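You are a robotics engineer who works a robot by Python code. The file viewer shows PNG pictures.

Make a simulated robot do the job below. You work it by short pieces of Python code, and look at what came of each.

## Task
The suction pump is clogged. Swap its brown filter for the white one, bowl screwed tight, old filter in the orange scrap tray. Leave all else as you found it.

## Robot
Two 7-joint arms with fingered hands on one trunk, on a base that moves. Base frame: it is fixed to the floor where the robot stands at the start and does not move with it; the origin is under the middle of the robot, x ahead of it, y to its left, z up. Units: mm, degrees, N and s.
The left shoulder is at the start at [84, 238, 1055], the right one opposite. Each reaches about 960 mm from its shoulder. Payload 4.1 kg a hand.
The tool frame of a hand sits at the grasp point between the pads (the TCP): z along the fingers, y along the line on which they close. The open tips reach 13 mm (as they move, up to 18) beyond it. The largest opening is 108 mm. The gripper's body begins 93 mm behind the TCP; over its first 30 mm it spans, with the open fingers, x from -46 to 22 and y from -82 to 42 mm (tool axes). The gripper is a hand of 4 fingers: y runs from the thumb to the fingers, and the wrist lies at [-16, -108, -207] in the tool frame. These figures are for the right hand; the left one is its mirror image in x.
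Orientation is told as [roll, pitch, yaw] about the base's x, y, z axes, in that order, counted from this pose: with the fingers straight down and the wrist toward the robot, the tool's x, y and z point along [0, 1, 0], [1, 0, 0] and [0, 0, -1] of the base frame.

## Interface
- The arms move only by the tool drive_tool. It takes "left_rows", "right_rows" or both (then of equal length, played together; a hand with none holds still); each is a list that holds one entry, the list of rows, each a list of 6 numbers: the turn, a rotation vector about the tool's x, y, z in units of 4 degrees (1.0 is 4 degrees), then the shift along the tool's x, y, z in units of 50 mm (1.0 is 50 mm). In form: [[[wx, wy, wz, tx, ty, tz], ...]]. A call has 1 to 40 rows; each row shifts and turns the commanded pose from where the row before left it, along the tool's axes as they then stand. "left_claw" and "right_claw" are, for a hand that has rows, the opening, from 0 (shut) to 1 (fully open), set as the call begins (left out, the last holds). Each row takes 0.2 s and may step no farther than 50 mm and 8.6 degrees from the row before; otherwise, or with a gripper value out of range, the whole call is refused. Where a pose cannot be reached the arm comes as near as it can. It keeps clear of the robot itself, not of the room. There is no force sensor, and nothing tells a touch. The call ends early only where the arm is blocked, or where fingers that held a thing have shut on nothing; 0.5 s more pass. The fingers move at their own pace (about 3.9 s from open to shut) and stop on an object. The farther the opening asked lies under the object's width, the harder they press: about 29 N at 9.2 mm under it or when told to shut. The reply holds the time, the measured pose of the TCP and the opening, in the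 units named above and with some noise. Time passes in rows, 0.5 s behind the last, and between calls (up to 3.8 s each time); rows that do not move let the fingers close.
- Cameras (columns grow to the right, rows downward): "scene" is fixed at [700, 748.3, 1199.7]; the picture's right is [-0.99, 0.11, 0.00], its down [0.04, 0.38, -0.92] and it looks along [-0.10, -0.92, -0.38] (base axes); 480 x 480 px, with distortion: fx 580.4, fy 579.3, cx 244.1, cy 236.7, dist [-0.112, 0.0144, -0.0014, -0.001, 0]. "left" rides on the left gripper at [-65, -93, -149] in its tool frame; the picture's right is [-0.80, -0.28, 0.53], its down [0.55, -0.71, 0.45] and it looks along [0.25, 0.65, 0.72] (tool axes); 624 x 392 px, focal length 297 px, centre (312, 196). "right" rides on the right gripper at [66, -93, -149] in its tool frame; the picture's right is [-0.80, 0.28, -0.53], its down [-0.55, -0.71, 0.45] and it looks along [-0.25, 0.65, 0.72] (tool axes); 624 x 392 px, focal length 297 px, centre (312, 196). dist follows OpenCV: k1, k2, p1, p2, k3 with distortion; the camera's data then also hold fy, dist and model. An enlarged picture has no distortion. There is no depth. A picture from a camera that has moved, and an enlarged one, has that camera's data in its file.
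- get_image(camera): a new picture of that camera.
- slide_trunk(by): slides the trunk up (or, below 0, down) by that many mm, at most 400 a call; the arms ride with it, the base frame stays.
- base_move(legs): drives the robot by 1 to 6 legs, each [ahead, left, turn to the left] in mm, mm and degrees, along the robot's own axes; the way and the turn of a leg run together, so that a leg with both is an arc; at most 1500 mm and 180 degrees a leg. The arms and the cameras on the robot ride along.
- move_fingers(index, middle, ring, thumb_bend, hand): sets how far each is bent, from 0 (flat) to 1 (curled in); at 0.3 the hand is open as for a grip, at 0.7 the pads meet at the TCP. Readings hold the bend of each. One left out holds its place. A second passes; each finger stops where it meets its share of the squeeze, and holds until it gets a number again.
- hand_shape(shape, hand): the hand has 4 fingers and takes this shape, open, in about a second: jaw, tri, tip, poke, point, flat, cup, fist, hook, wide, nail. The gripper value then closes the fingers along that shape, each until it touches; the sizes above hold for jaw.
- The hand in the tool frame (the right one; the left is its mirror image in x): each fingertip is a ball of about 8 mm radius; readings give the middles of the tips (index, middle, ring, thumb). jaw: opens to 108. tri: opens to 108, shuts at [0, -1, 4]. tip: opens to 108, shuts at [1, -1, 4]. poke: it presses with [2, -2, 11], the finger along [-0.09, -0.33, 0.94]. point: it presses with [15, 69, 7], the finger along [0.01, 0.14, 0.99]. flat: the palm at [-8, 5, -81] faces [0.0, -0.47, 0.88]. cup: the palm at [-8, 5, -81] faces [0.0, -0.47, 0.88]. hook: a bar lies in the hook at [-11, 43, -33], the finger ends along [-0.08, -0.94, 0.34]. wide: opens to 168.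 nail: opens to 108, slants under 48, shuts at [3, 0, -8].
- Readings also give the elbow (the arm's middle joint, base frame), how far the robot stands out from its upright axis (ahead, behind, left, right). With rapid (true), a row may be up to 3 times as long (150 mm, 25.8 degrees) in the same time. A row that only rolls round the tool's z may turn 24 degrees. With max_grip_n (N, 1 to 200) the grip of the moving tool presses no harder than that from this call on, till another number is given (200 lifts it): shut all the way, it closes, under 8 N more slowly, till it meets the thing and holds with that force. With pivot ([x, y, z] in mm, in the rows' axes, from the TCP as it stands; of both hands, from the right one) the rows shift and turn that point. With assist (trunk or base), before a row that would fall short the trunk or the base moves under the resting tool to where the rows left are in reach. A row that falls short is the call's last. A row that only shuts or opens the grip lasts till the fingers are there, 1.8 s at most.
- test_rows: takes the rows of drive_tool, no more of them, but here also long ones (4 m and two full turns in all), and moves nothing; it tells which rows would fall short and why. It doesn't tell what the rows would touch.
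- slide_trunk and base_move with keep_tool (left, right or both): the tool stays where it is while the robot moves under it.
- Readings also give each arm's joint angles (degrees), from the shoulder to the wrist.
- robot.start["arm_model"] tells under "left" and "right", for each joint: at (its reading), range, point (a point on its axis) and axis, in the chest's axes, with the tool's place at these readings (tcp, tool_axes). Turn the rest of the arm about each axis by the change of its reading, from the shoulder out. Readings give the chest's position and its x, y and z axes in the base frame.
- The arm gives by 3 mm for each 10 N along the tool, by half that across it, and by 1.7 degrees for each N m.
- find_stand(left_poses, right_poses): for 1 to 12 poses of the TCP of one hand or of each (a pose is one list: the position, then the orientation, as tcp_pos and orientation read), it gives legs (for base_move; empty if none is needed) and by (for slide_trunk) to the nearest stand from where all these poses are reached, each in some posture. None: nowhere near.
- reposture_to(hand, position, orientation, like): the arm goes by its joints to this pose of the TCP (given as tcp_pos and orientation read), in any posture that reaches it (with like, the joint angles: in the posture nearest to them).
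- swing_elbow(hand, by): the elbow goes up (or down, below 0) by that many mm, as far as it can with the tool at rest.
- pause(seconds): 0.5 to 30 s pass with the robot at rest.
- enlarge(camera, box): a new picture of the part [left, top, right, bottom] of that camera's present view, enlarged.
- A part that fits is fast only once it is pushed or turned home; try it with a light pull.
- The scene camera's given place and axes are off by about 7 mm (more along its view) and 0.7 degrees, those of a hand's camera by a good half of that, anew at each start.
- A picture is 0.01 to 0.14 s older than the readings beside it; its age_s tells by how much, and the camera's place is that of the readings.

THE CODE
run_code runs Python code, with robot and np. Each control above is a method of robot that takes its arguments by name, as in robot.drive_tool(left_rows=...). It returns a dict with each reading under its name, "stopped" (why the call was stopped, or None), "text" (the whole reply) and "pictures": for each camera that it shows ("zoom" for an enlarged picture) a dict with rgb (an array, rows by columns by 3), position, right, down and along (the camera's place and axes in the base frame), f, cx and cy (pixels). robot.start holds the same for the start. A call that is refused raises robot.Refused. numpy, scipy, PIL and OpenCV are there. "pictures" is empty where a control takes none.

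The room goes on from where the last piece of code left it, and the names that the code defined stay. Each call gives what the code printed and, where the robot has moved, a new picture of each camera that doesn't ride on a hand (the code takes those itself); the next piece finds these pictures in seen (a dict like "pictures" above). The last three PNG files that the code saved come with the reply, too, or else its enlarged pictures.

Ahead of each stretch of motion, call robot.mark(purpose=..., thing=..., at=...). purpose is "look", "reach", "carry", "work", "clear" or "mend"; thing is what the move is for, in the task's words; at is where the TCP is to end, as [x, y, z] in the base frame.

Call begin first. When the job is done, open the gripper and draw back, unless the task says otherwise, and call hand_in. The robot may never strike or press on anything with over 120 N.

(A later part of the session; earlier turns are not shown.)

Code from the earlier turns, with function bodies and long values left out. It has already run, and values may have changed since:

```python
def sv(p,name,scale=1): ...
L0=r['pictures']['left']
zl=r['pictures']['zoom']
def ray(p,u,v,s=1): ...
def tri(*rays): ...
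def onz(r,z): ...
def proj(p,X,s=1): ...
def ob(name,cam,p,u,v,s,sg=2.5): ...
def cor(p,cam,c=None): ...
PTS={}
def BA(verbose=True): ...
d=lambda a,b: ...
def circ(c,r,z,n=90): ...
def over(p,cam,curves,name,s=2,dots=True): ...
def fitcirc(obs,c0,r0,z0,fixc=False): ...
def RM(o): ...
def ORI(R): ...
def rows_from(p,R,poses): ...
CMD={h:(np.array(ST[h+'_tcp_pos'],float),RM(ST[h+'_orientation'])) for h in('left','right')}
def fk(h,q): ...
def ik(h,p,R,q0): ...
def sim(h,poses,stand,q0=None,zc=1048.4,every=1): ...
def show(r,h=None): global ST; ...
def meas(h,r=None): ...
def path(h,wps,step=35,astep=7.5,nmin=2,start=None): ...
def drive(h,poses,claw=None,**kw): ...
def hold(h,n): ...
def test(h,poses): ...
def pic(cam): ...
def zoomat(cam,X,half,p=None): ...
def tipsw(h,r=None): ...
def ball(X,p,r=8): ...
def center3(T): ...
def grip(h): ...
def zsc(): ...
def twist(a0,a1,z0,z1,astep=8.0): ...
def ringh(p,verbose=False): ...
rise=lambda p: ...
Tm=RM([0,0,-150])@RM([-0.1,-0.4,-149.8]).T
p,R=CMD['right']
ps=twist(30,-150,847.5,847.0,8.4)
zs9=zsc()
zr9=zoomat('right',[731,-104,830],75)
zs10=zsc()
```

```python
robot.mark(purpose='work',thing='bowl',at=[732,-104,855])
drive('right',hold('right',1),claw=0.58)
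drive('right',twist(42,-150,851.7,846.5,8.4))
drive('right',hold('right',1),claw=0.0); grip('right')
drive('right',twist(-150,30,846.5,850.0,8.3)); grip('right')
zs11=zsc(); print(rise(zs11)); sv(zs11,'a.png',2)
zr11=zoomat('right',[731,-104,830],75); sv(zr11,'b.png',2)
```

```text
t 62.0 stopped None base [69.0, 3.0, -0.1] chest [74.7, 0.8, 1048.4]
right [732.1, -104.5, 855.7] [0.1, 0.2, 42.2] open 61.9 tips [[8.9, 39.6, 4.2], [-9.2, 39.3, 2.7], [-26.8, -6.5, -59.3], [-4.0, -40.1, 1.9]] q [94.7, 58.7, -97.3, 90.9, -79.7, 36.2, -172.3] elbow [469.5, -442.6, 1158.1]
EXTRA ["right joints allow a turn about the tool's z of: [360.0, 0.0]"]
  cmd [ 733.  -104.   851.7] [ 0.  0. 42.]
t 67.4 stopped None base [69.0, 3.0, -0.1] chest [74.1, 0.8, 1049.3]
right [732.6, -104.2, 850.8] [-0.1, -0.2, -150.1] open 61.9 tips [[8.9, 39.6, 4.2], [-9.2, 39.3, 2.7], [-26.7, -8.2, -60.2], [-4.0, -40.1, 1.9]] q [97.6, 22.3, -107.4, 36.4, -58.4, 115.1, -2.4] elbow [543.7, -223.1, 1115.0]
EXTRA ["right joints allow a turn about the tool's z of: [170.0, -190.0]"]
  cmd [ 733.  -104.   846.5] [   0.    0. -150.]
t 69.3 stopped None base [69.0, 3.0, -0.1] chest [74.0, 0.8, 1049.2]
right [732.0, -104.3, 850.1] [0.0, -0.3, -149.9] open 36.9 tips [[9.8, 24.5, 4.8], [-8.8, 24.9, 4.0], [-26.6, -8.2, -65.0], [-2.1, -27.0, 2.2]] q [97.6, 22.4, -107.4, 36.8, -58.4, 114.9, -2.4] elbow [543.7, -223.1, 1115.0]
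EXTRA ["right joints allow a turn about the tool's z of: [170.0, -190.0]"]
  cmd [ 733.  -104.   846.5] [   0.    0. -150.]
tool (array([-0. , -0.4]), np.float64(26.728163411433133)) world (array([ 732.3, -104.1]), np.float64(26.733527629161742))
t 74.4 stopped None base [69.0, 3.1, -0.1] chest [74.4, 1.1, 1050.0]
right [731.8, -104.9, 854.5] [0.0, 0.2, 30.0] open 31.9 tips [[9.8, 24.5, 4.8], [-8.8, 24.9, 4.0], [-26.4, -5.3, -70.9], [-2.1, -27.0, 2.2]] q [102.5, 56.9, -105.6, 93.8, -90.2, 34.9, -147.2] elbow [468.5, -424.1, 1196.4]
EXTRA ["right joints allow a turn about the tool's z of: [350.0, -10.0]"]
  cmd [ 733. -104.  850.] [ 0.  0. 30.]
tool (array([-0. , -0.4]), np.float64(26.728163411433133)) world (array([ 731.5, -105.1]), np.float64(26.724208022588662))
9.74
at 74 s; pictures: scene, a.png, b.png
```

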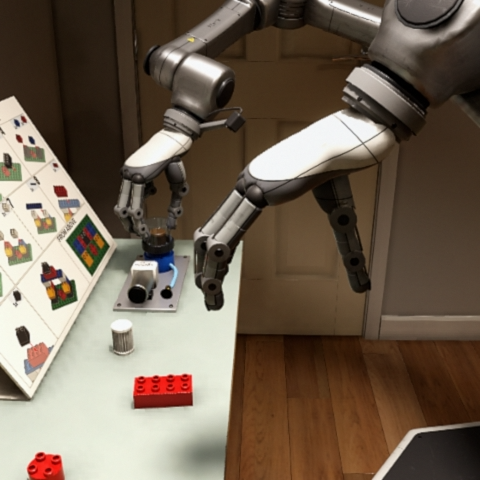

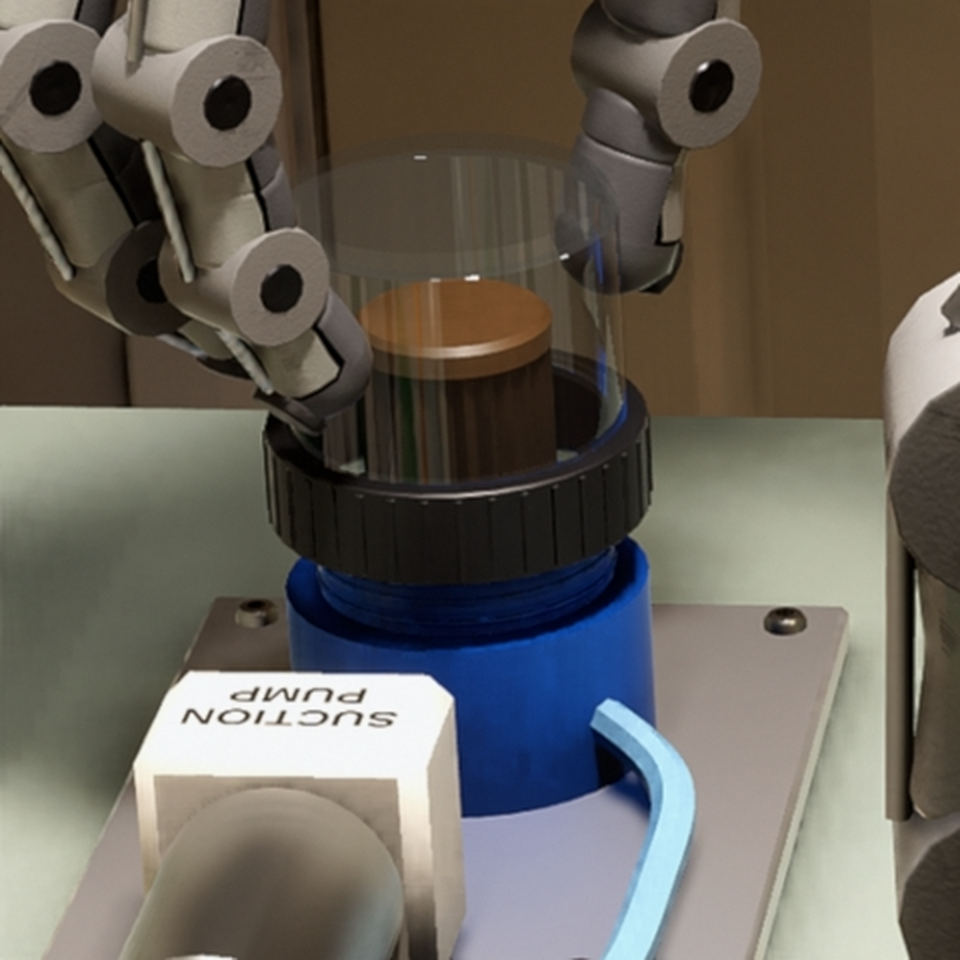

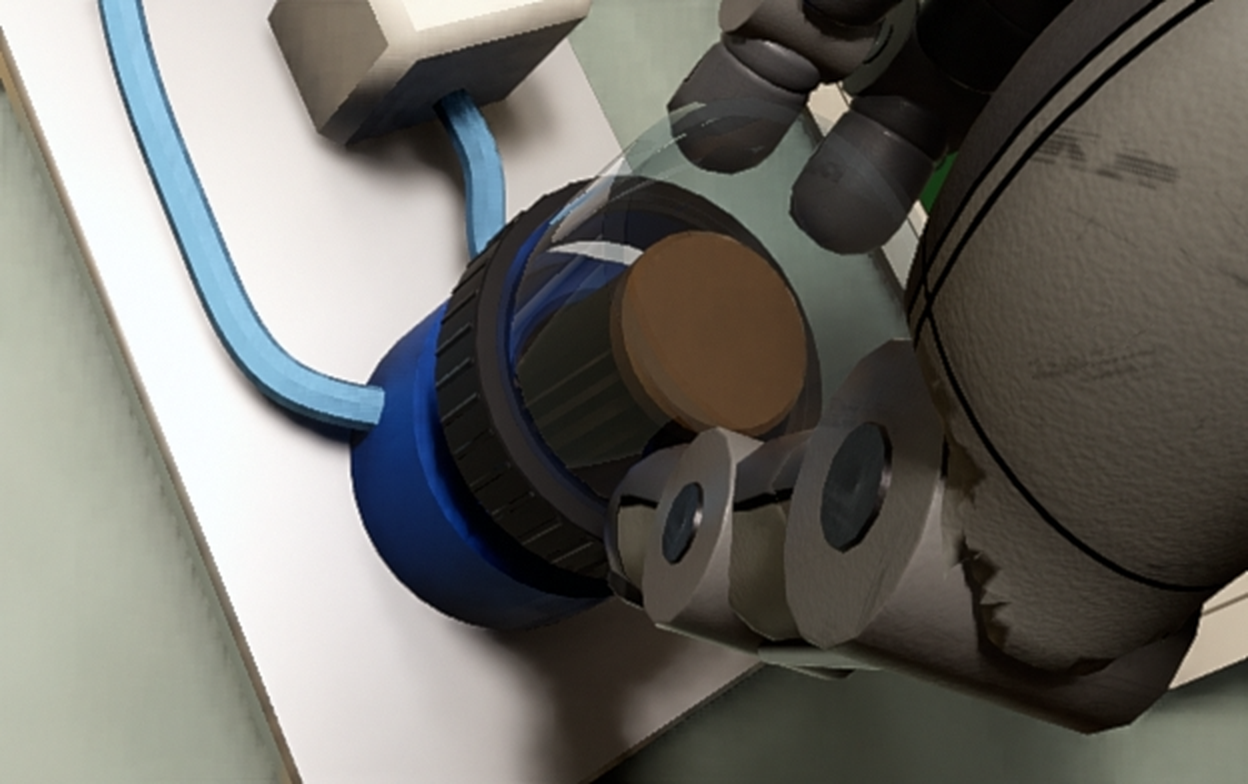

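```python
BOWL_REF=dict(meas=meas('right'),cmd=CMD['right'],rise=9.74,zr=zr11,zs=zs11)
ps=path('right',[([733,-104,870],[0,0,30]),([733,-104,893],[0,0,30]),([722,-150,908],[0,0,27]),([690,-270,905],[0,0,20])],step=20)
test('right',ps)
robot.mark(purpose='carry',thing='bowl',at=[690,-270,909])
drive('right',ps)
zs12=zsc(); sv(zs12,'a.png',2)
R3=pic('right'); zr12=zoomat('right',[732,-104,825],45,R3); sv(zr12,'b.png',2)
pl=path('left',[([700,20,930],[0,0,-15]),([732,-104,885],[0,0,-20]),([732,-104,843],[0,0,-20])])
test('left',pl)
q=sim('left',pl,(69,3,0),every=4)
```

```text
every row is in reach
right fingertips at the last pose, as now bent (base frame): [[709.0, -252.0, 906.0], [716.0, -270.0, 906.0], [695.0, -297.0, 981.0], [665.0, -282.0, 907.0]]
t 77.7 stopped None base [69.0, 3.0, -0.1] chest [74.5, 0.2, 1049.4]
right [686.2, -271.1, 911.0] [0.2, 0.0, 20.4] open 34.7 tips [[10.0, 26.4, 4.8], [-9.3, 24.1, 3.6], [-26.4, -5.3, -70.9], [-2.1, -27.0, 2.2]] q [104.1, 81.7, -106.0, 103.5, -85.3, 39.7, -156.5] elbow [349.7, -536.0, 1207.7]
EXTRA ["right joints allow a turn about the tool's z of: [350.0, 0.0]"]
  cmd [ 690. -270.  905.] [ 0.  0. 20.]
every row is in reach
left fingertips at the last pose, as now bent (base frame): [[785.0, -133.0, 839.0], [792.0, -116.0, 840.0], [798.0, -99.0, 844.0], [676.0, -76.0, 841.0]]
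[612.6 306.5 971. ] [-0.  0. -0.] err 0.0 q [  42.   64.  -12.  138.   64. -107.   59.] elbow [361. 553. 966.] wrist [ 505.  324. 1178.]
[650.2 190.1 961.7] [-0.  0. -6.] err 0.0 q [  56.   50.  -29.  133.   57. -109.   64.] elbow [448. 474. 961.] wrist [ 545.  218. 1169.]
[686.4  68.3 940.2] [ -0.   0. -13.] err 0.0 q [  64.   36.  -41.  122.   49. -105.   63.] elbow [503. 381. 958.] wrist [ 584.  108. 1147.]
[723.  -68.3 910.3] [  0.   0. -18.] err 0.0 q [ 71.  21. -51. 104.  42. -97.  61.] elbow [532. 271. 964.] wrist [ 625.  -20. 1117.]
[ 732. -104.  843.] [  0.   0. -20.] err 0.0 q [ 68.  17. -57.  97.  37. -89.  60.] elbow [524. 249. 933.] wrist [ 636.  -52. 1050.]
at 78 s; pictures: scene, a.png, b.png
```

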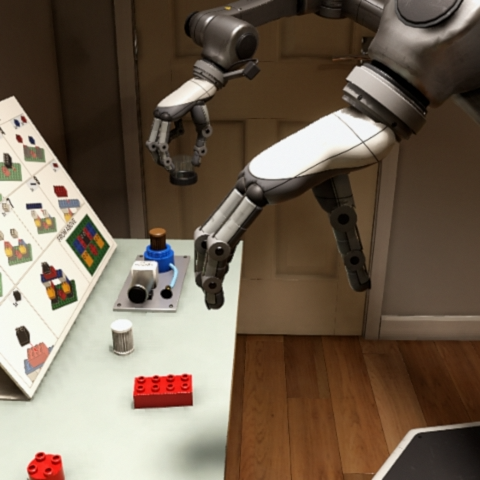

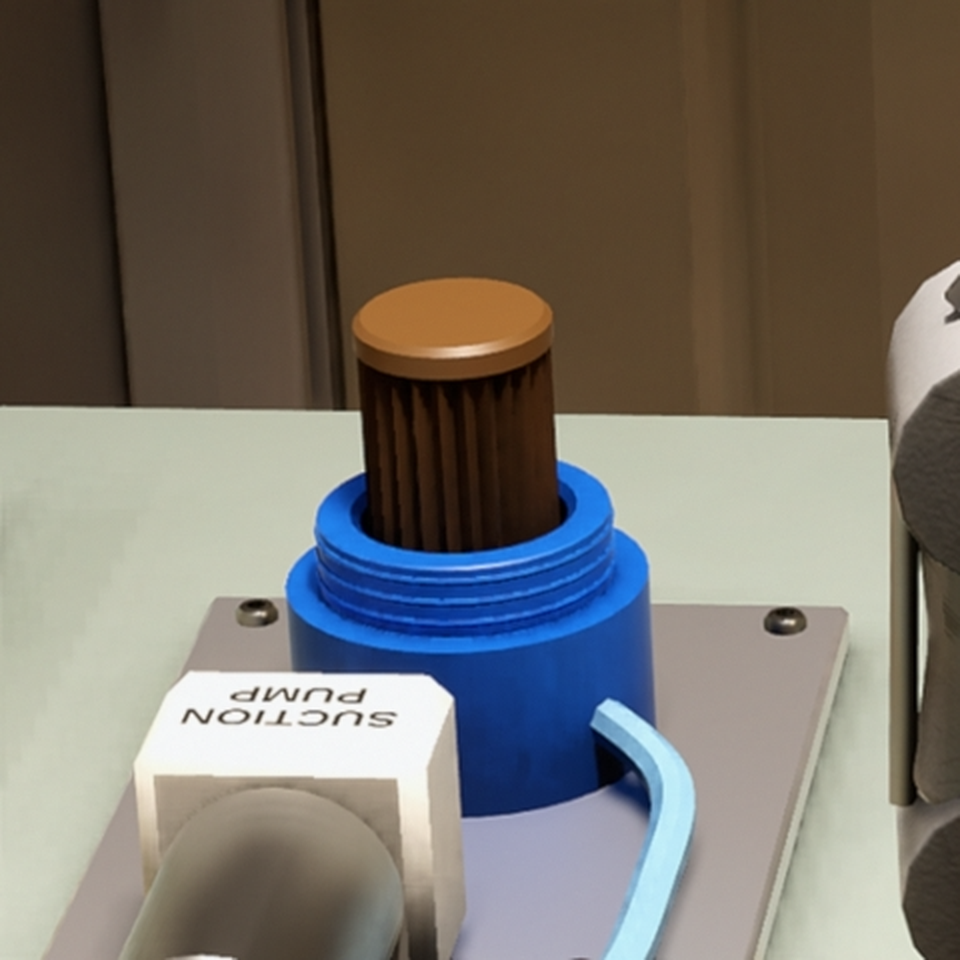

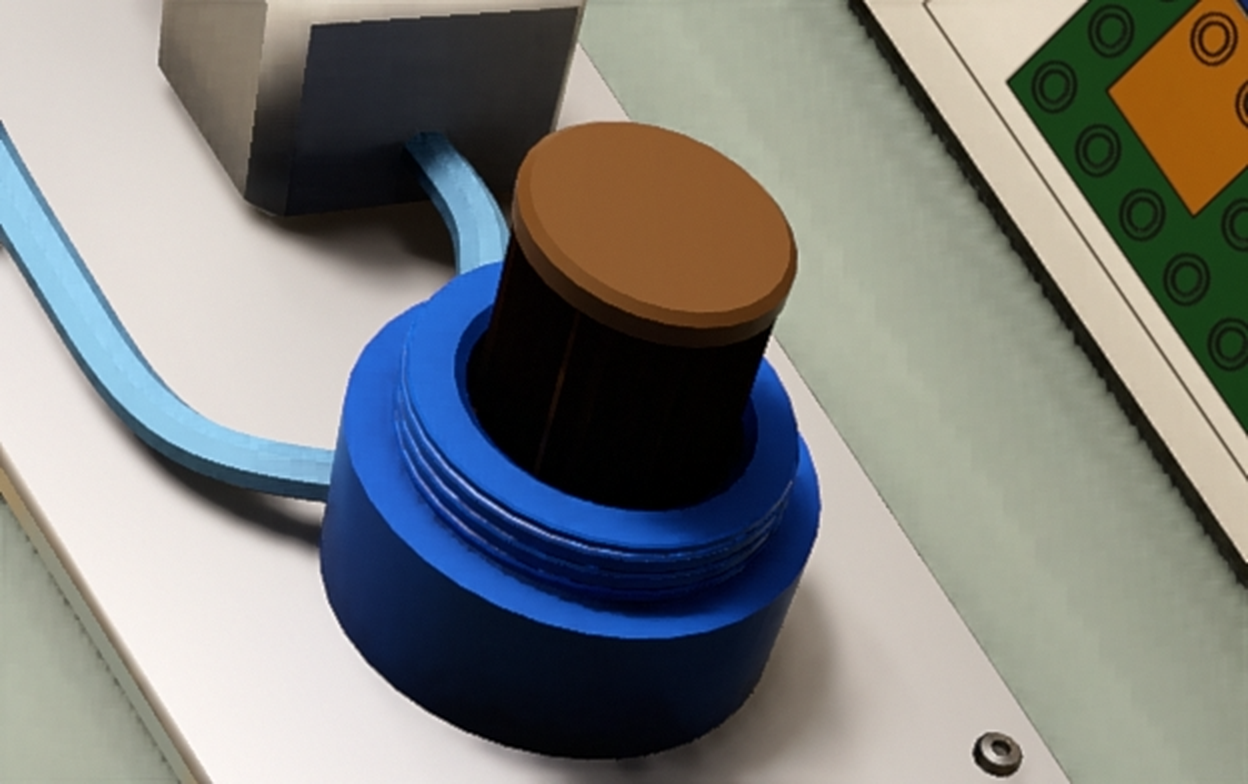

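```python
ob('brown','right',zr12,657,217,2,4);ob('sFR','right',zr12,1000,748,2,4)
L1=pic('left'); zl1=zoomat('left',[1150,250,800],60,L1); sv(zl1,'c.png',1.5)
robot.mark(purpose='reach',thing='brown filter',at=[732,-104,843])
show(robot.hand_shape(shape='tri',hand='left'),'left')
CMD['left']=meas('left')
drive('left',path('left',[([712,-40,915],[0,0,-12]),([732,-103.5,878],[0,0,-15])]),claw=0.46)
L2=pic('left'); zl2=zoomat('left',[732,-104,835],75,L2); sv(zl2,'a.png',2)
zs13=robot.enlarge(camera='scene',box=[108,185,208,285])['pictures']['zoom']; sv(zs13,'b.png',2)
```

```text
t 78.6 stopped None base [69.0, 3.0, -0.1] chest [74.4, 0.2, 1049.4]
left [608.8, 318.1, 970.5] [0.0, 0.1, 0.1] open 105.1 tips [[-10.1, 60.9, 3.9], [10.3, 62.0, 4.2], [27.8, -8.2, -55.2], [6.9, -60.9, 2.2]] q [40.7, 65.0, -10.0, 138.0, 65.1, -106.2, 58.6] elbow [346.6, 558.1, 965.7]
t 83.1 stopped None base [69.0, 3.0, -0.1] chest [75.3, -1.3, 1049.3]
left [732.8, -106.1, 881.2] [0.0, 0.0, -15.1] open 50.4 tips [[-8.7, 33.3, 3.7], [9.9, 33.3, 3.8], [26.1, -7.7, -60.4], [3.1, -33.4, 3.4]] q [77.5, 22.0, -63.4, 99.3, 45.1, -88.3, 71.8] elbow [536.4, 257.8, 1002.7]
EXTRA ["left joints allow a turn about the tool's z of: [130.0, -110.0]"]
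  cmd [ 732.  -103.5  878. ] [  0.   0. -15.]
at 83 s; pictures: scene, c.png, a.png, b.png
```

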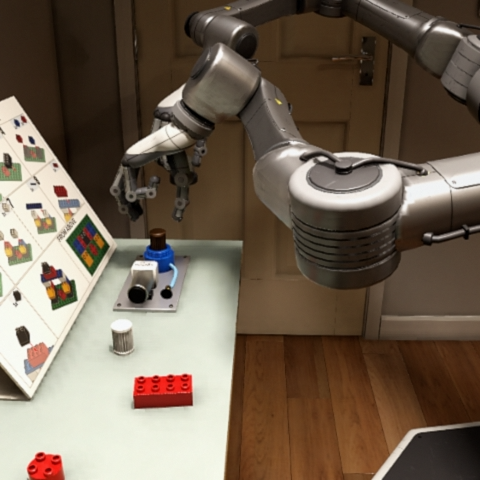

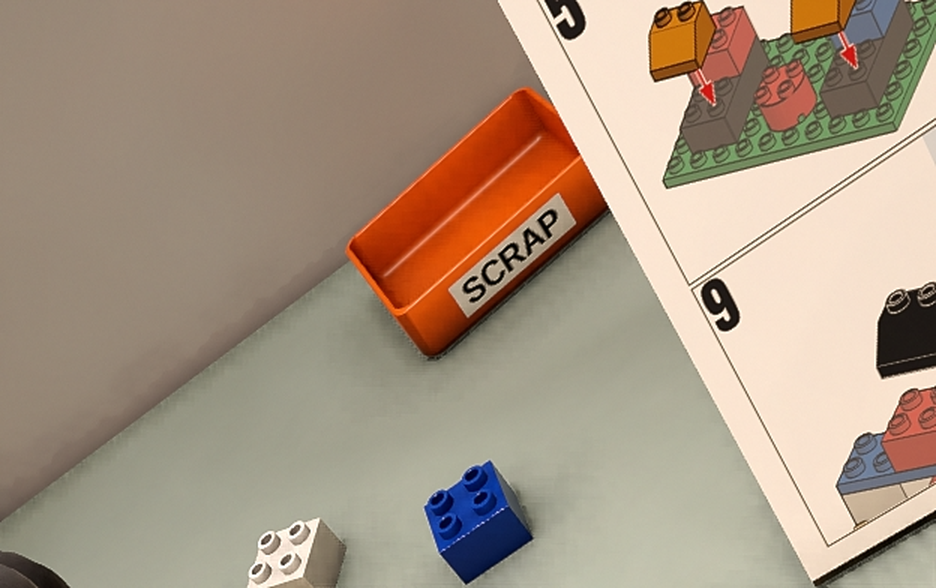

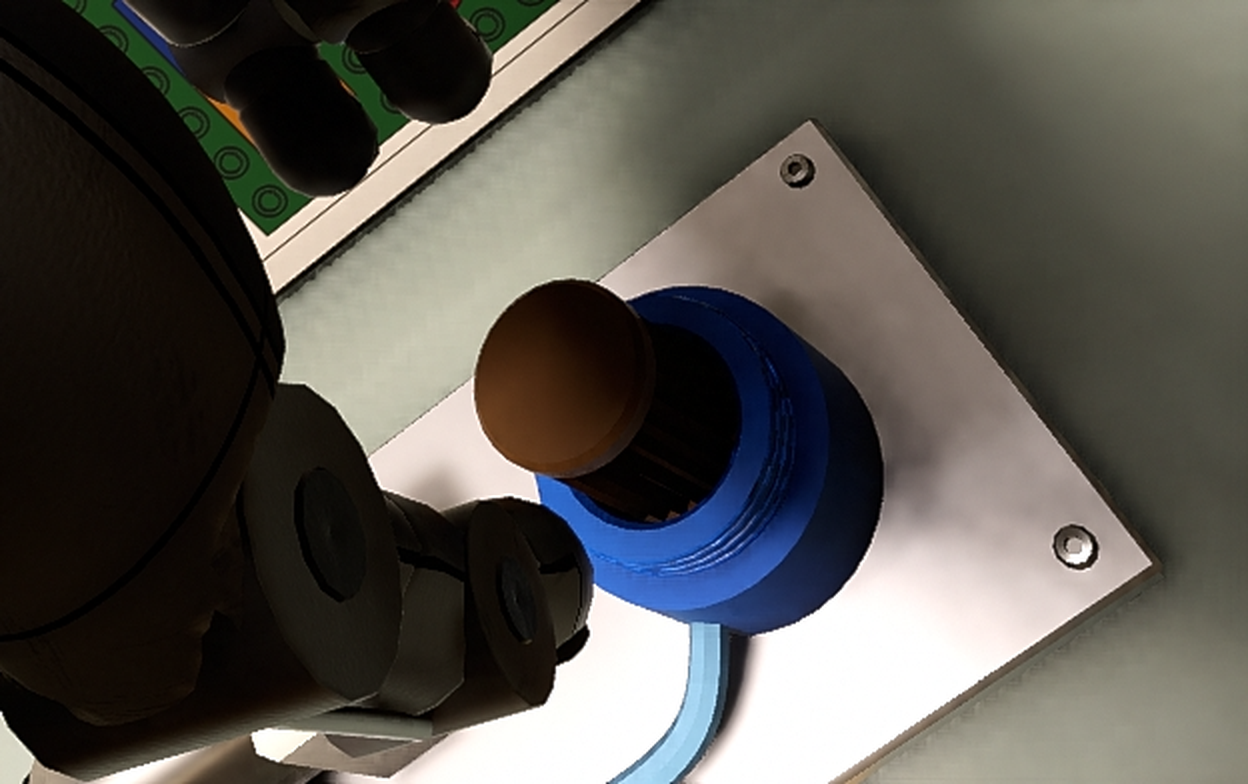

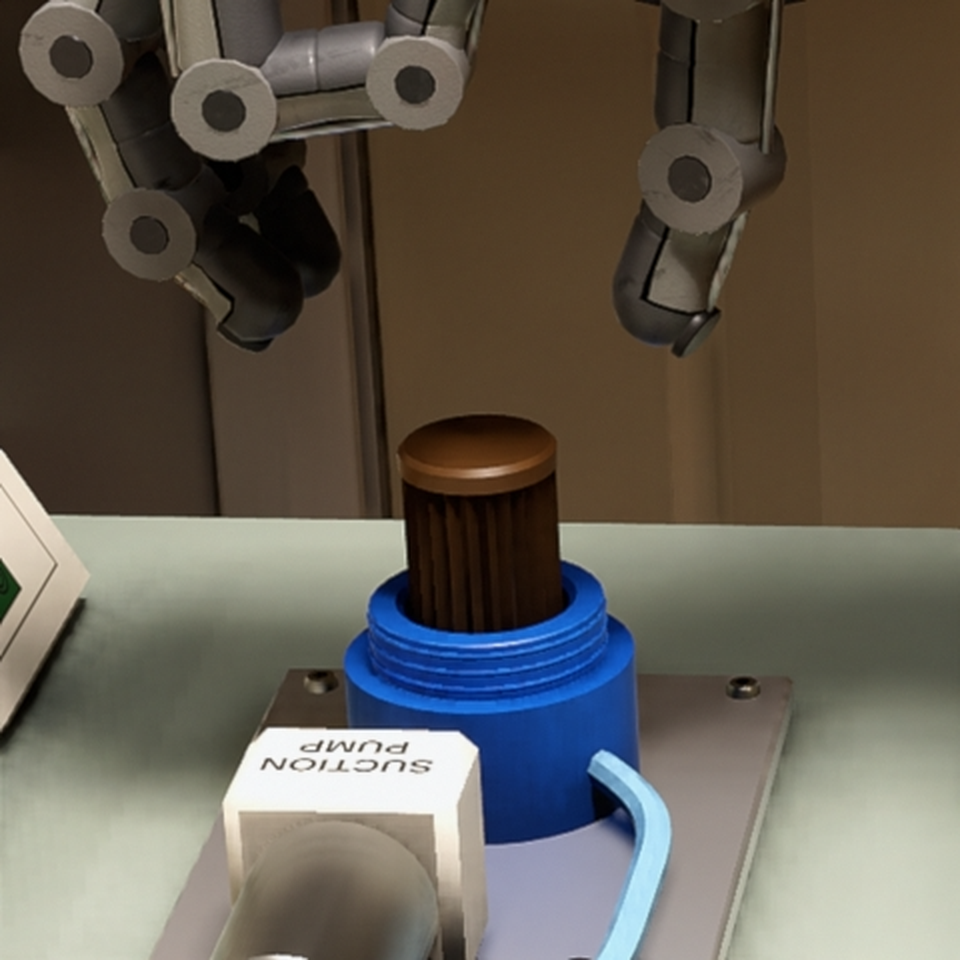

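```python
ob('brown','left',zl2,558,371,2,4);ob('sFR','left',zl2,795,169,2);ob('sNR','left',zl2,1072,545,2)
BA(False); print({k:PTS[k] for k in('brown','sFR','sNR','white','b3b')})
CMD['left']=(meas('left')[0],CMD['left'][1])
drive('left',path('left',[([732,-104.3,862],[0,0,-15]),([732,-104.3,843],[0,0,-15])],step=13))
drive('left',hold('left',1),claw=0.0,max_grip_n=20); grip('left')
zs14=zsc(); sv(zs14,'a.png',2)
zl3=zoomat('left',[732,-104,835],75); sv(zl3,'b.png',2)
```

```text
scene [5.55, 1.21, 4.85, -0.36, 0.28, -0.08] [1.84, 2.24, 2.43, 0.11, 0.12, 0.16]
left [-0.82, -1.36, -2.64, 0.07, -0.01, -0.09] [1.26, 1.18, 1.63, 0.17, 0.16, 0.11]
right [1.68, 4.84, -0.22, 0.29, -0.31, 0.02] [1.12, 0.98, 1.52, 0.12, 0.12, 0.1]
 big brown right [-1.2 -3.9]
 big brown right [1.2 4.6]
cost 56.239792631509765 85
{'brown': array([ 731.9, -103.1,  851. ]), 'sFR': array([ 763.4, -145.3,  791.5]), 'sNR': array([ 690. , -134.7,  791.5]), 'white': array([773.1, 122. , 820.5]), 'b3b': array([690.4, 238.7, 783.3])}
t 84.6 stopped None base [69.0, 3.0, -0.1] chest [75.3, -1.4, 1049.3]
left [731.4, -102.5, 841.3] [0.0, 0.0, -15.1] open 50.4 tips [[-8.7, 33.3, 3.7], [9.9, 33.3, 3.8], [26.1, -7.7, -60.4], [3.1, -33.4, 3.4]] q [74.2, 21.6, -65.6, 99.4, 41.5, -86.2, 72.4] elbow [533.4, 264.9, 977.9]
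EXTRA ["left joints allow a turn about the tool's z of: [130.0, -90.0]"]
  cmd [ 732.  -104.3  843. ] [  0.   0. -15.]
t 87.1 stopped None base [69.0, 3.0, -0.1] chest [75.3, -1.3, 1049.3]
left [731.3, -102.4, 841.4] [0.0, 0.0, -15.1] open 17.1 tips [[-9.3, 17.9, 3.9], [8.5, 15.4, 3.6], [26.9, -7.7, -65.2], [-0.1, -14.7, 3.3]] q [74.2, 21.6, -65.6, 99.4, 41.5, -86.2, 72.4] elbow [533.4, 264.9, 977.9]
EXTRA ["left joints allow a turn about the tool's z of: [130.0, -90.0]"]
  cmd [ 732.  -104.3  843. ] [  0.   0. -15.]
tool (array([-2.4,  2.2]), np.float64(17.10102408064543)) world (array([ 732.8, -105.3]), np.float64(17.10102408064386))
at 87 s; pictures: scene, a.png, b.png
```

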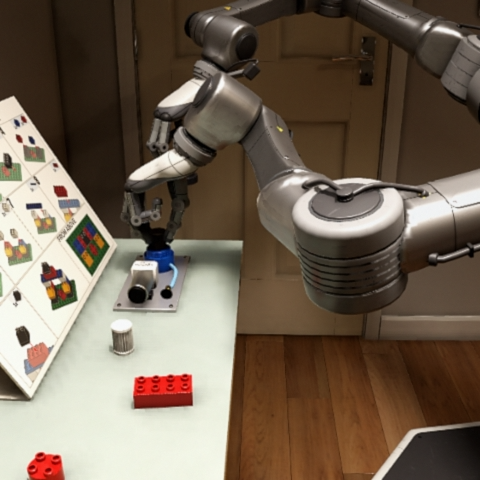

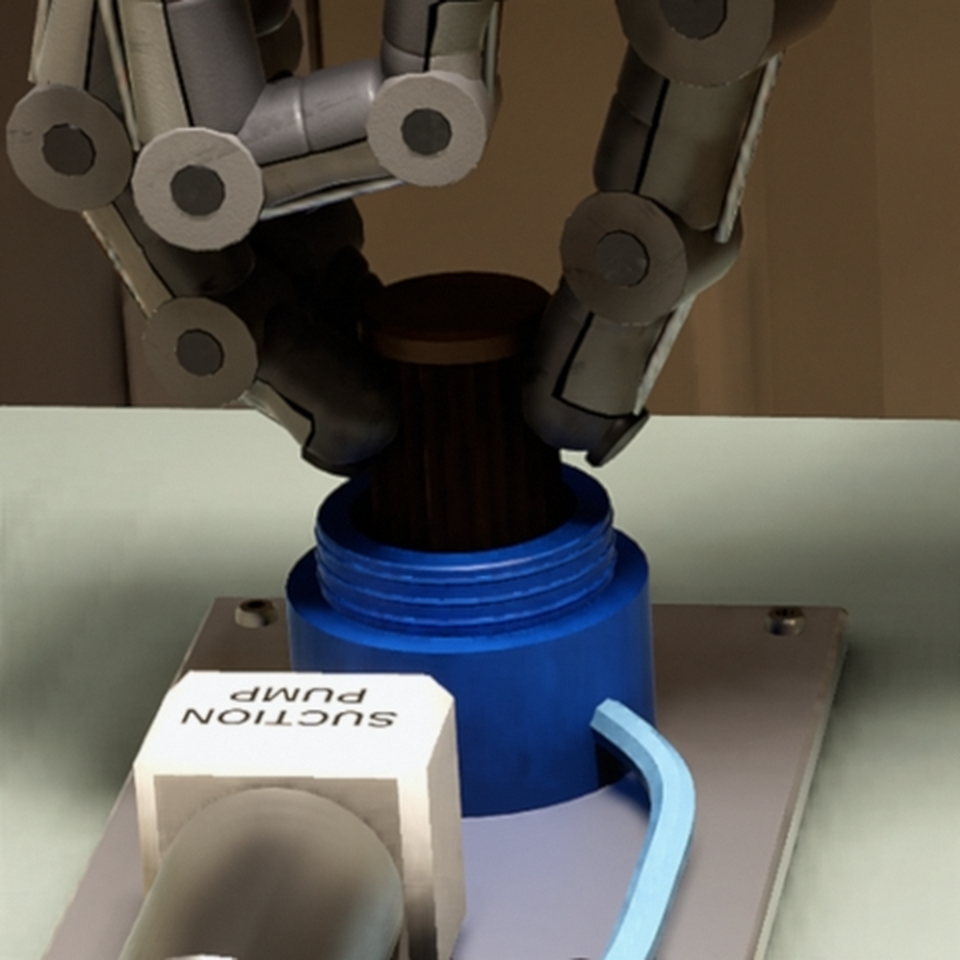

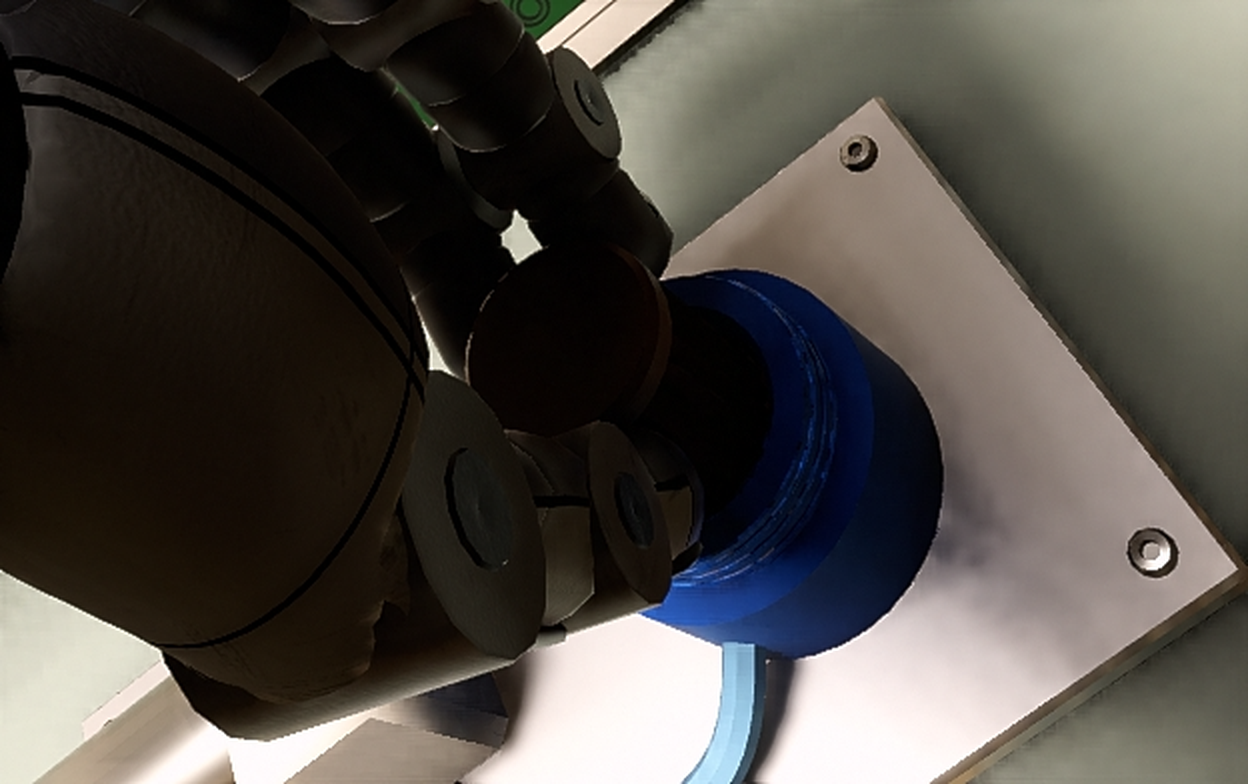

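```python
BROWN_REF=dict(meas=meas('left'),zl=zl3,zs=zs14)
ps=path('left',[([732,-104.6,862],[0,0,-15])],step=7)[:-1]
ps+=path('left',[([732,-102,880],[0,0,-15]),([733,-40,900],[0,0,-15]),([741,330,900],[0,0,-13])],step=36,start=ps[-1])
test('left',ps)
robot.mark(purpose='carry',thing='old brown filter',at=[1186,245,813])
drive('left',ps)
zs15=zsc(); sv(zs15,'a.png',2)
zr15=zoomat('right',[732,-104,825],45); sv(zr15,'b.png',2)
L3=pic('left'); sv(L3,'c.png',2)
```

```text
every row is in reach
left fingertips at the last pose, as now bent (base frame): [[754.0, 319.0, 894.0], [755.0, 337.0, 895.0], [737.0, 360.0, 963.0], [725.0, 335.0, 895.0]]
t 91.9 stopped None base [69.0, 3.0, -0.1] chest [73.6, 0.5, 1048.6]
left [739.9, 330.5, 897.7] [0.0, -0.2, -12.7] open 16.9 tips [[-10.3, 16.9, 4.4], [9.2, 13.9, 2.9], [26.3, -5.3, -70.7], [-1.1, -14.9, 3.6]] q [53.7, 73.0, -43.0, 114.2, 65.6, -69.3, 40.6] elbow [356.7, 562.6, 1035.8]
EXTRA ["left joints allow a turn about the tool's z of: [190.0, -140.0]"]
  cmd [741. 330. 900.] [  0.   0. -13.]
at 92 s; pictures: scene, a.png, b.png, c.png
```

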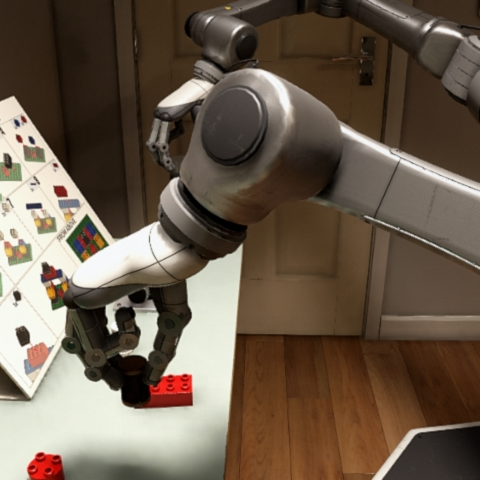

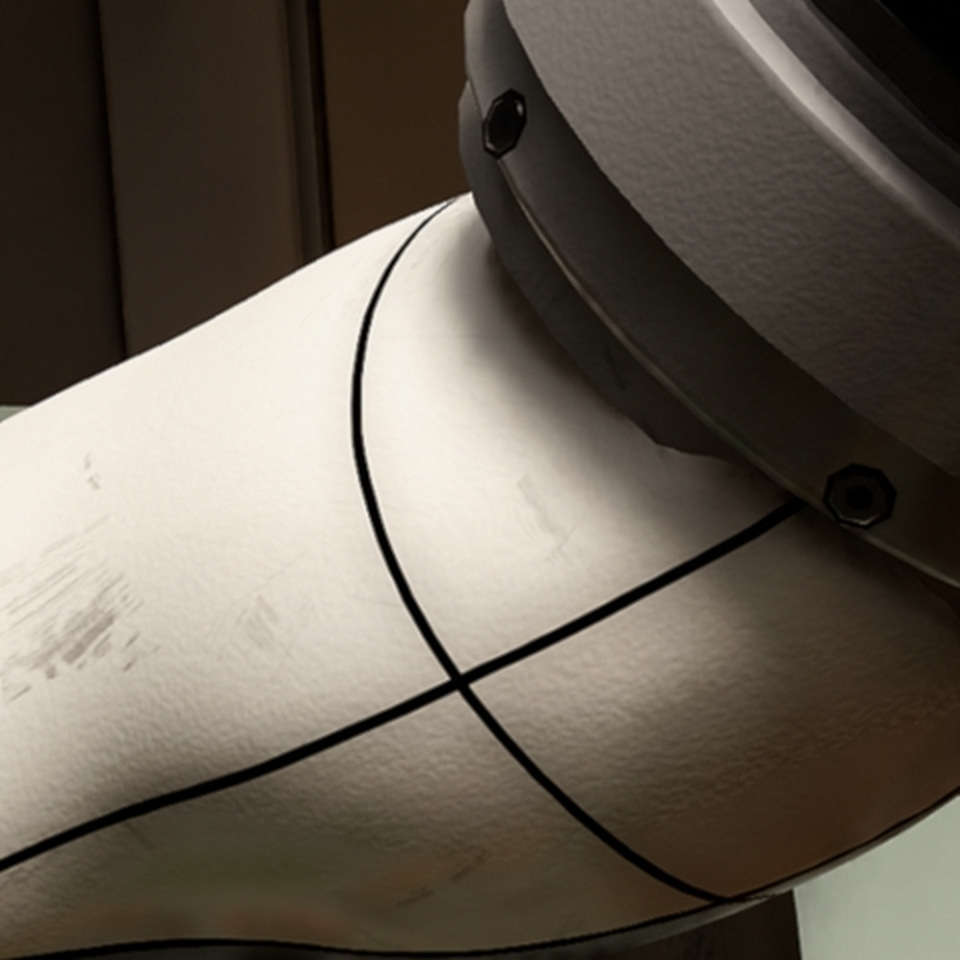

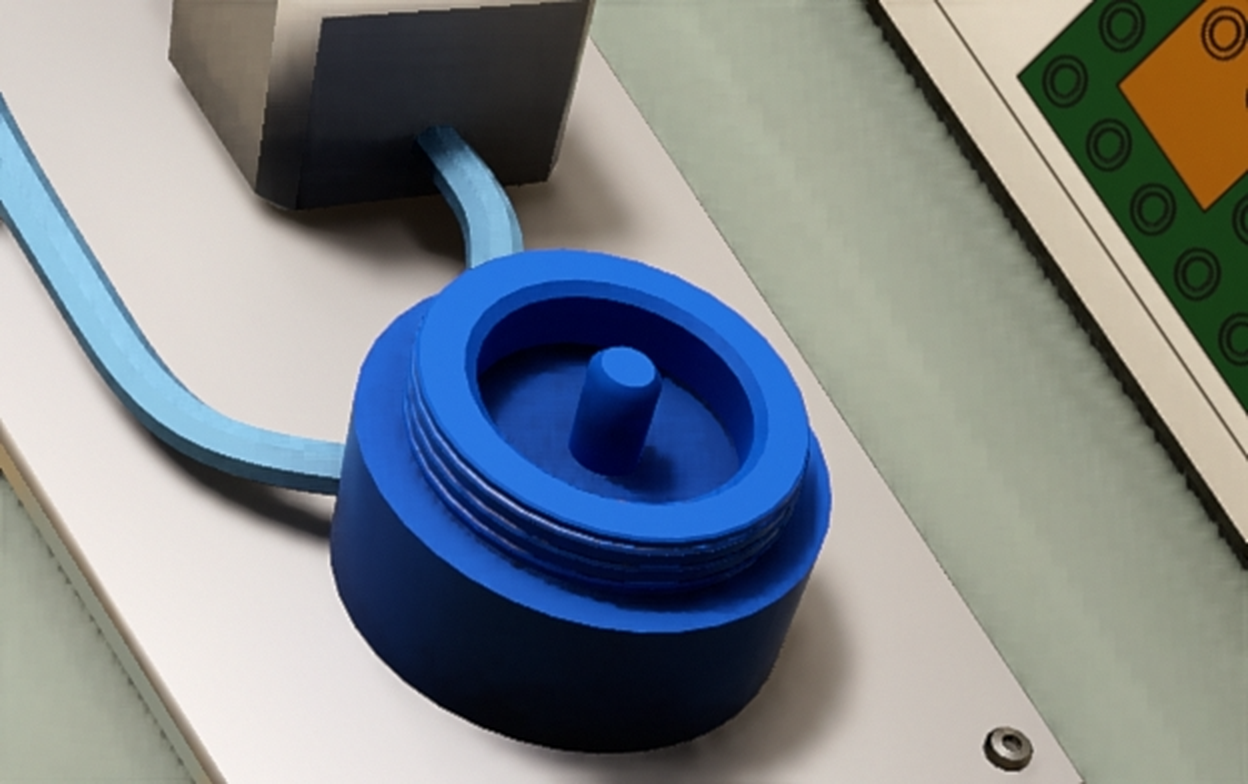

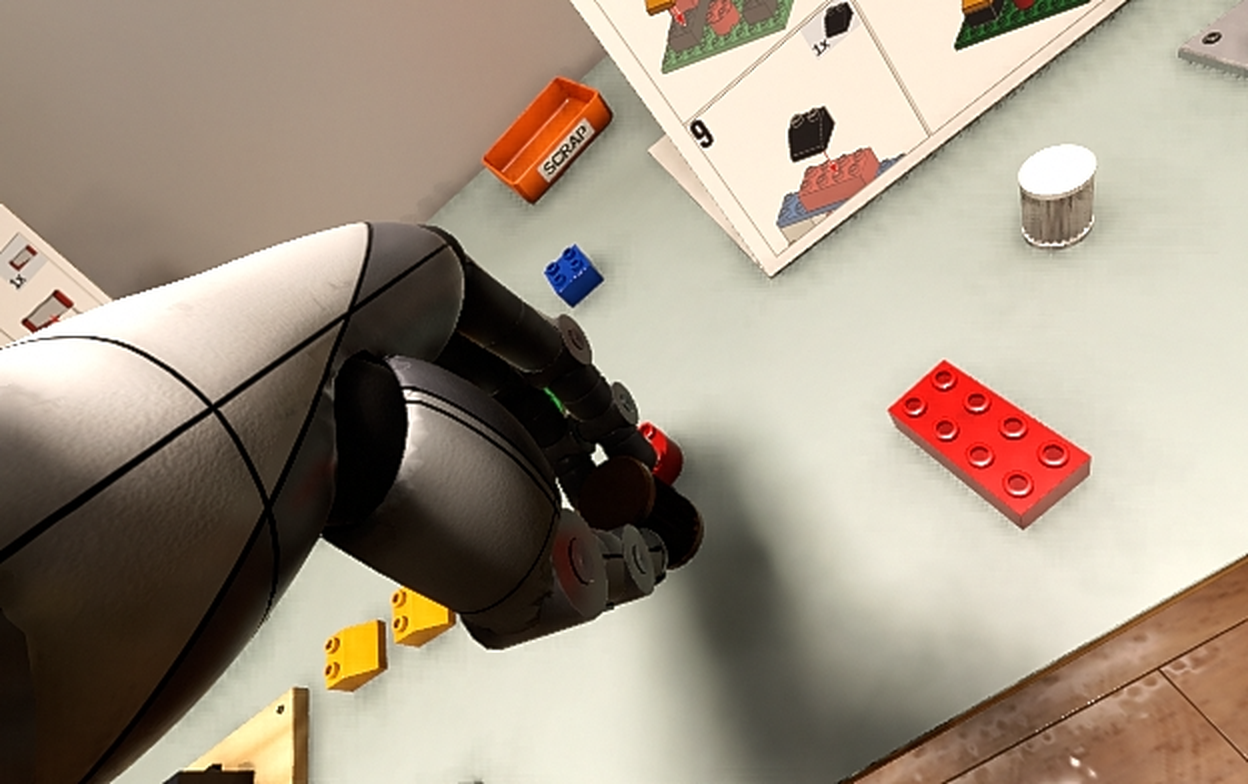

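```python
R4=pic('right'); sv(R4,'a.png',2)
z=robot.enlarge(camera='left',box=[20,290,200,392])['pictures']['zoom']; sv(z,'b.png',1.5)
zl4=zoomat('left',[1180,235,800],45,L3); sv(zl4,'c.png',2)
zwl2=zoomat('left',PTS['white']-[0,0,18],40,L3)
q=cor(L3,'left')
print('wood corner',onz(ray(q,308,688,2),783),'black',onz(ray(q,220,767,2),800),'support',onz(ray(q,648,150,2),783))
print('hidden check', proj(cor(L0,'left'),[[658,598,z] for z in(800,900,970)],1.5),proj(cor(R4,'right'),[[658,598,z] for z in(800,900,970)],2),proj(q,[[750,560,z] for z in(800,900,970)],2))
```

```text
wood corner [896.2 621.9 783. ] black [883.2 687.3 800. ] support [1069.8  184.9  783. ]
hidden check [[305.7 473.9]
 [213.8 455.5]
 [126.  438. ]] [[ -929.   -970.3]
 [-1397.1 -1695.2]
 [-2053.5 -2711.6]] [[ 385.3  878.1]
 [ 158.9  914.9]
 [-116.4  959.6]]
at 92 s; pictures: a.png, b.png, c.png
```

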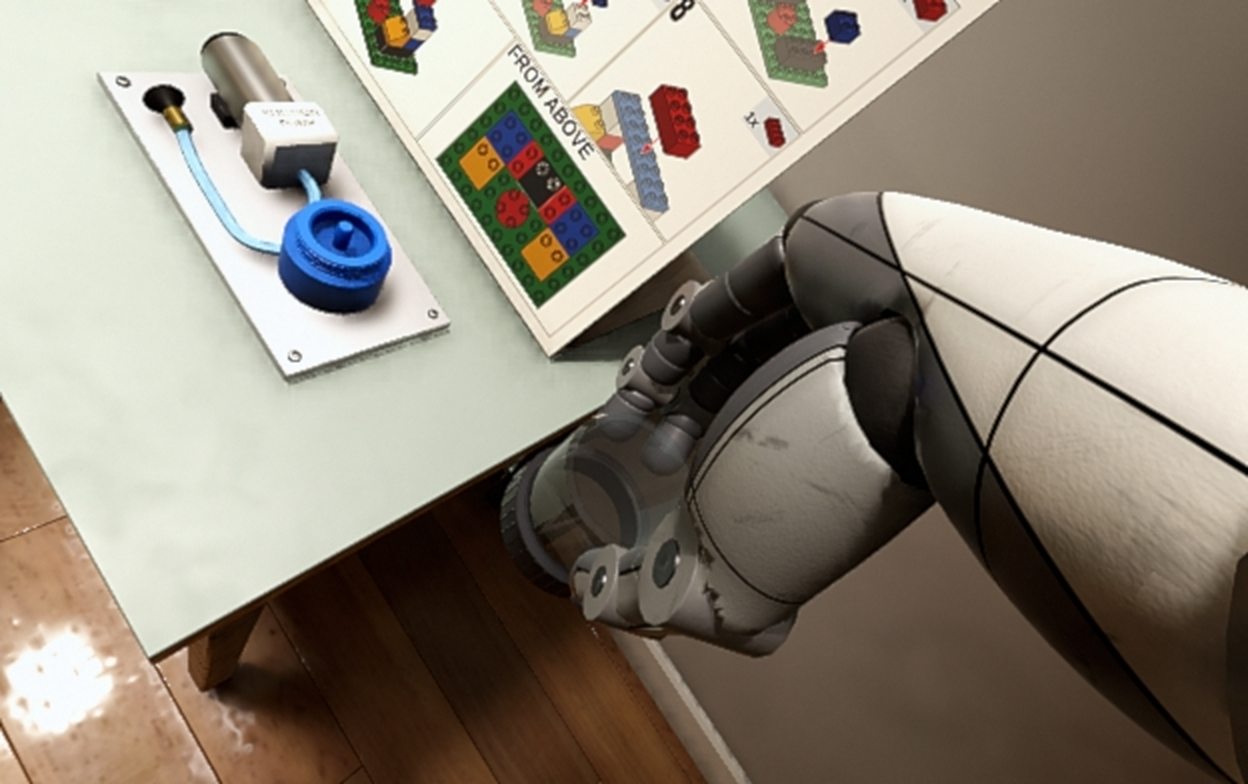

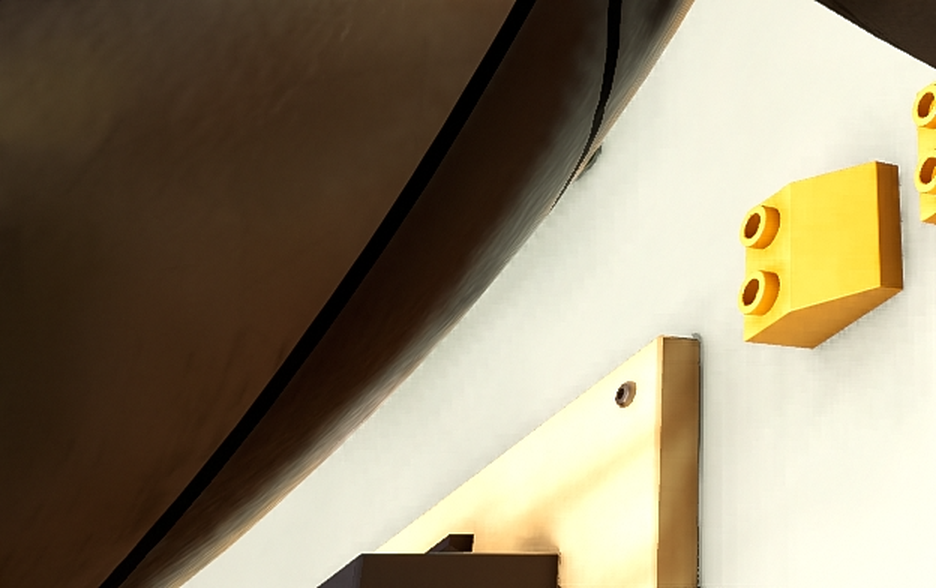

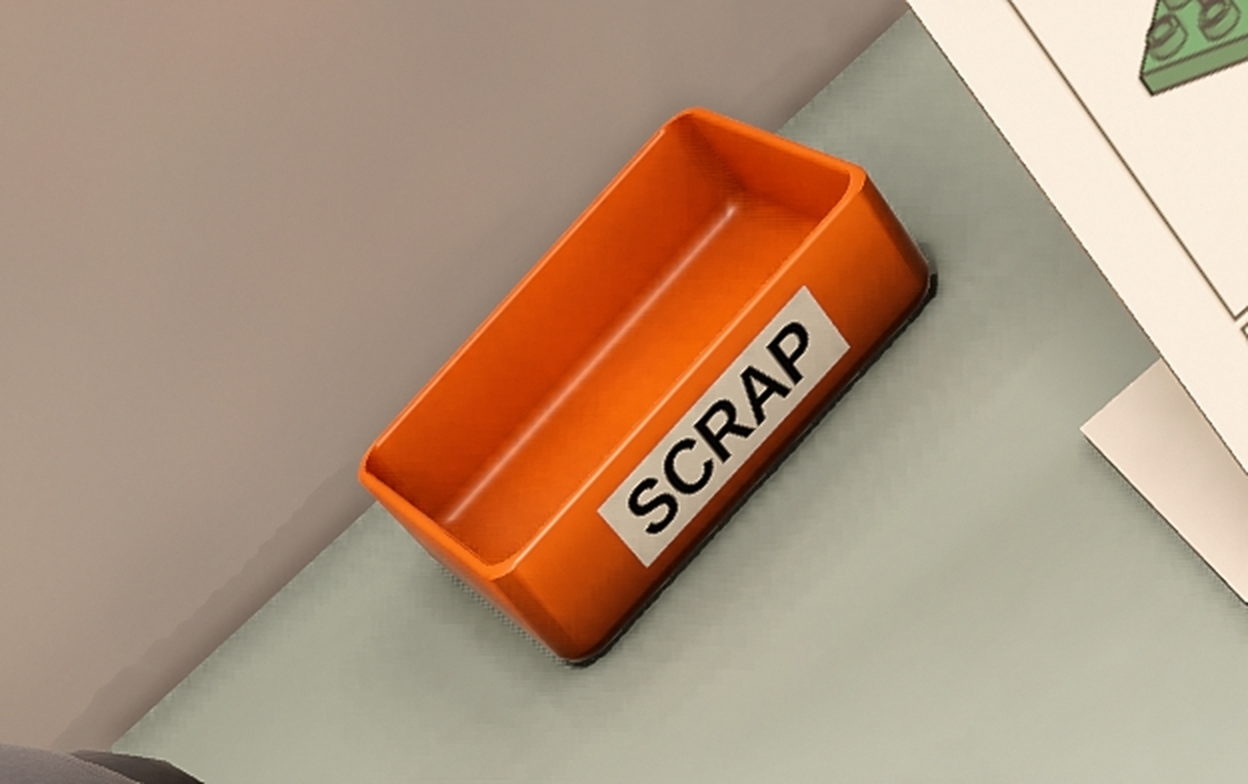

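```python
a,b,c=cor(zl,'left'),cor(zl1,'left'),cor(zl4,'left')
print('NL',tri(ray(a,309,253,1.5),ray(b,397,314,1.5),ray(c,497,574,2)))
print('FL',tri(ray(a,264,195,1.5),ray(b,347,247,1.5),ray(c,362,467,2)))
print('FR',tri(ray(a,428,45,1.5),ray(b,524,89,1.5),ray(c,692,111,2)))
print([onz(ray(c,u,v,2),812) for u,v in[(497,574),(362,467),(692,111),(858,173)]],onz(ray(c,578,662,2),783))
robot.mark(purpose='carry',thing='old brown filter',at=[1183,240,813])
show(robot.base_move(legs=[[185,115,-12]]))
for h in CMD: CMD[h]=meas(h)
L4=pic('left'); sv(L4,'a.png',2)
zl5=zoomat('left',[1180,235,800],80,L4); sv(zl5,'b.png',2)
```

```text
NL (array([1108.7,  282.7,  825. ]), [1.3, 1.3, 0.7])
FL (array([1180.5,  286.8,  828.1]), [1.2, 1.1, 0.6])
FR (array([1195.6,  185.8,  823.7]), [1.0, 1.1, 0.4])
[array([1137.7,  281.9,  812. ]), array([1221.8,  286.5,  812. ]), array([1225.5,  180.2,  812. ]), array([1145.9,  175.5,  812. ])] [1144.1  282.2  783. ]
t 94.2 stopped None base [263.0, 95.8, -11.5] chest [263.7, 92.8, 1048.9]
left [983.8, 282.2, 898.8] [0.0, -0.2, -24.6] open 16.1 tips [[-10.3, 16.9, 4.4], [9.2, 13.9, 2.9], [26.3, -5.3, -70.7], [-1.1, -14.9, 3.6]] q [53.7, 73.0, -43.0, 114.2, 65.6, -69.3, 40.6] elbow [657.9, 589.7, 1032.8]
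right [811.1, -297.9, 911.1] [0.2, 0.1, 8.6] open 35.4 tips [[10.0, 26.4, 4.8], [-8.2, 24.2, 3.5], [-26.4, -5.3, -70.9], [-2.1, -27.0, 2.2]] q [105.4, 81.6, -107.7, 103.6, -84.8, 39.2, -156.6] elbow [424.3, -489.8, 1212.2]
at 94 s; pictures: scene, a.png, b.png
```

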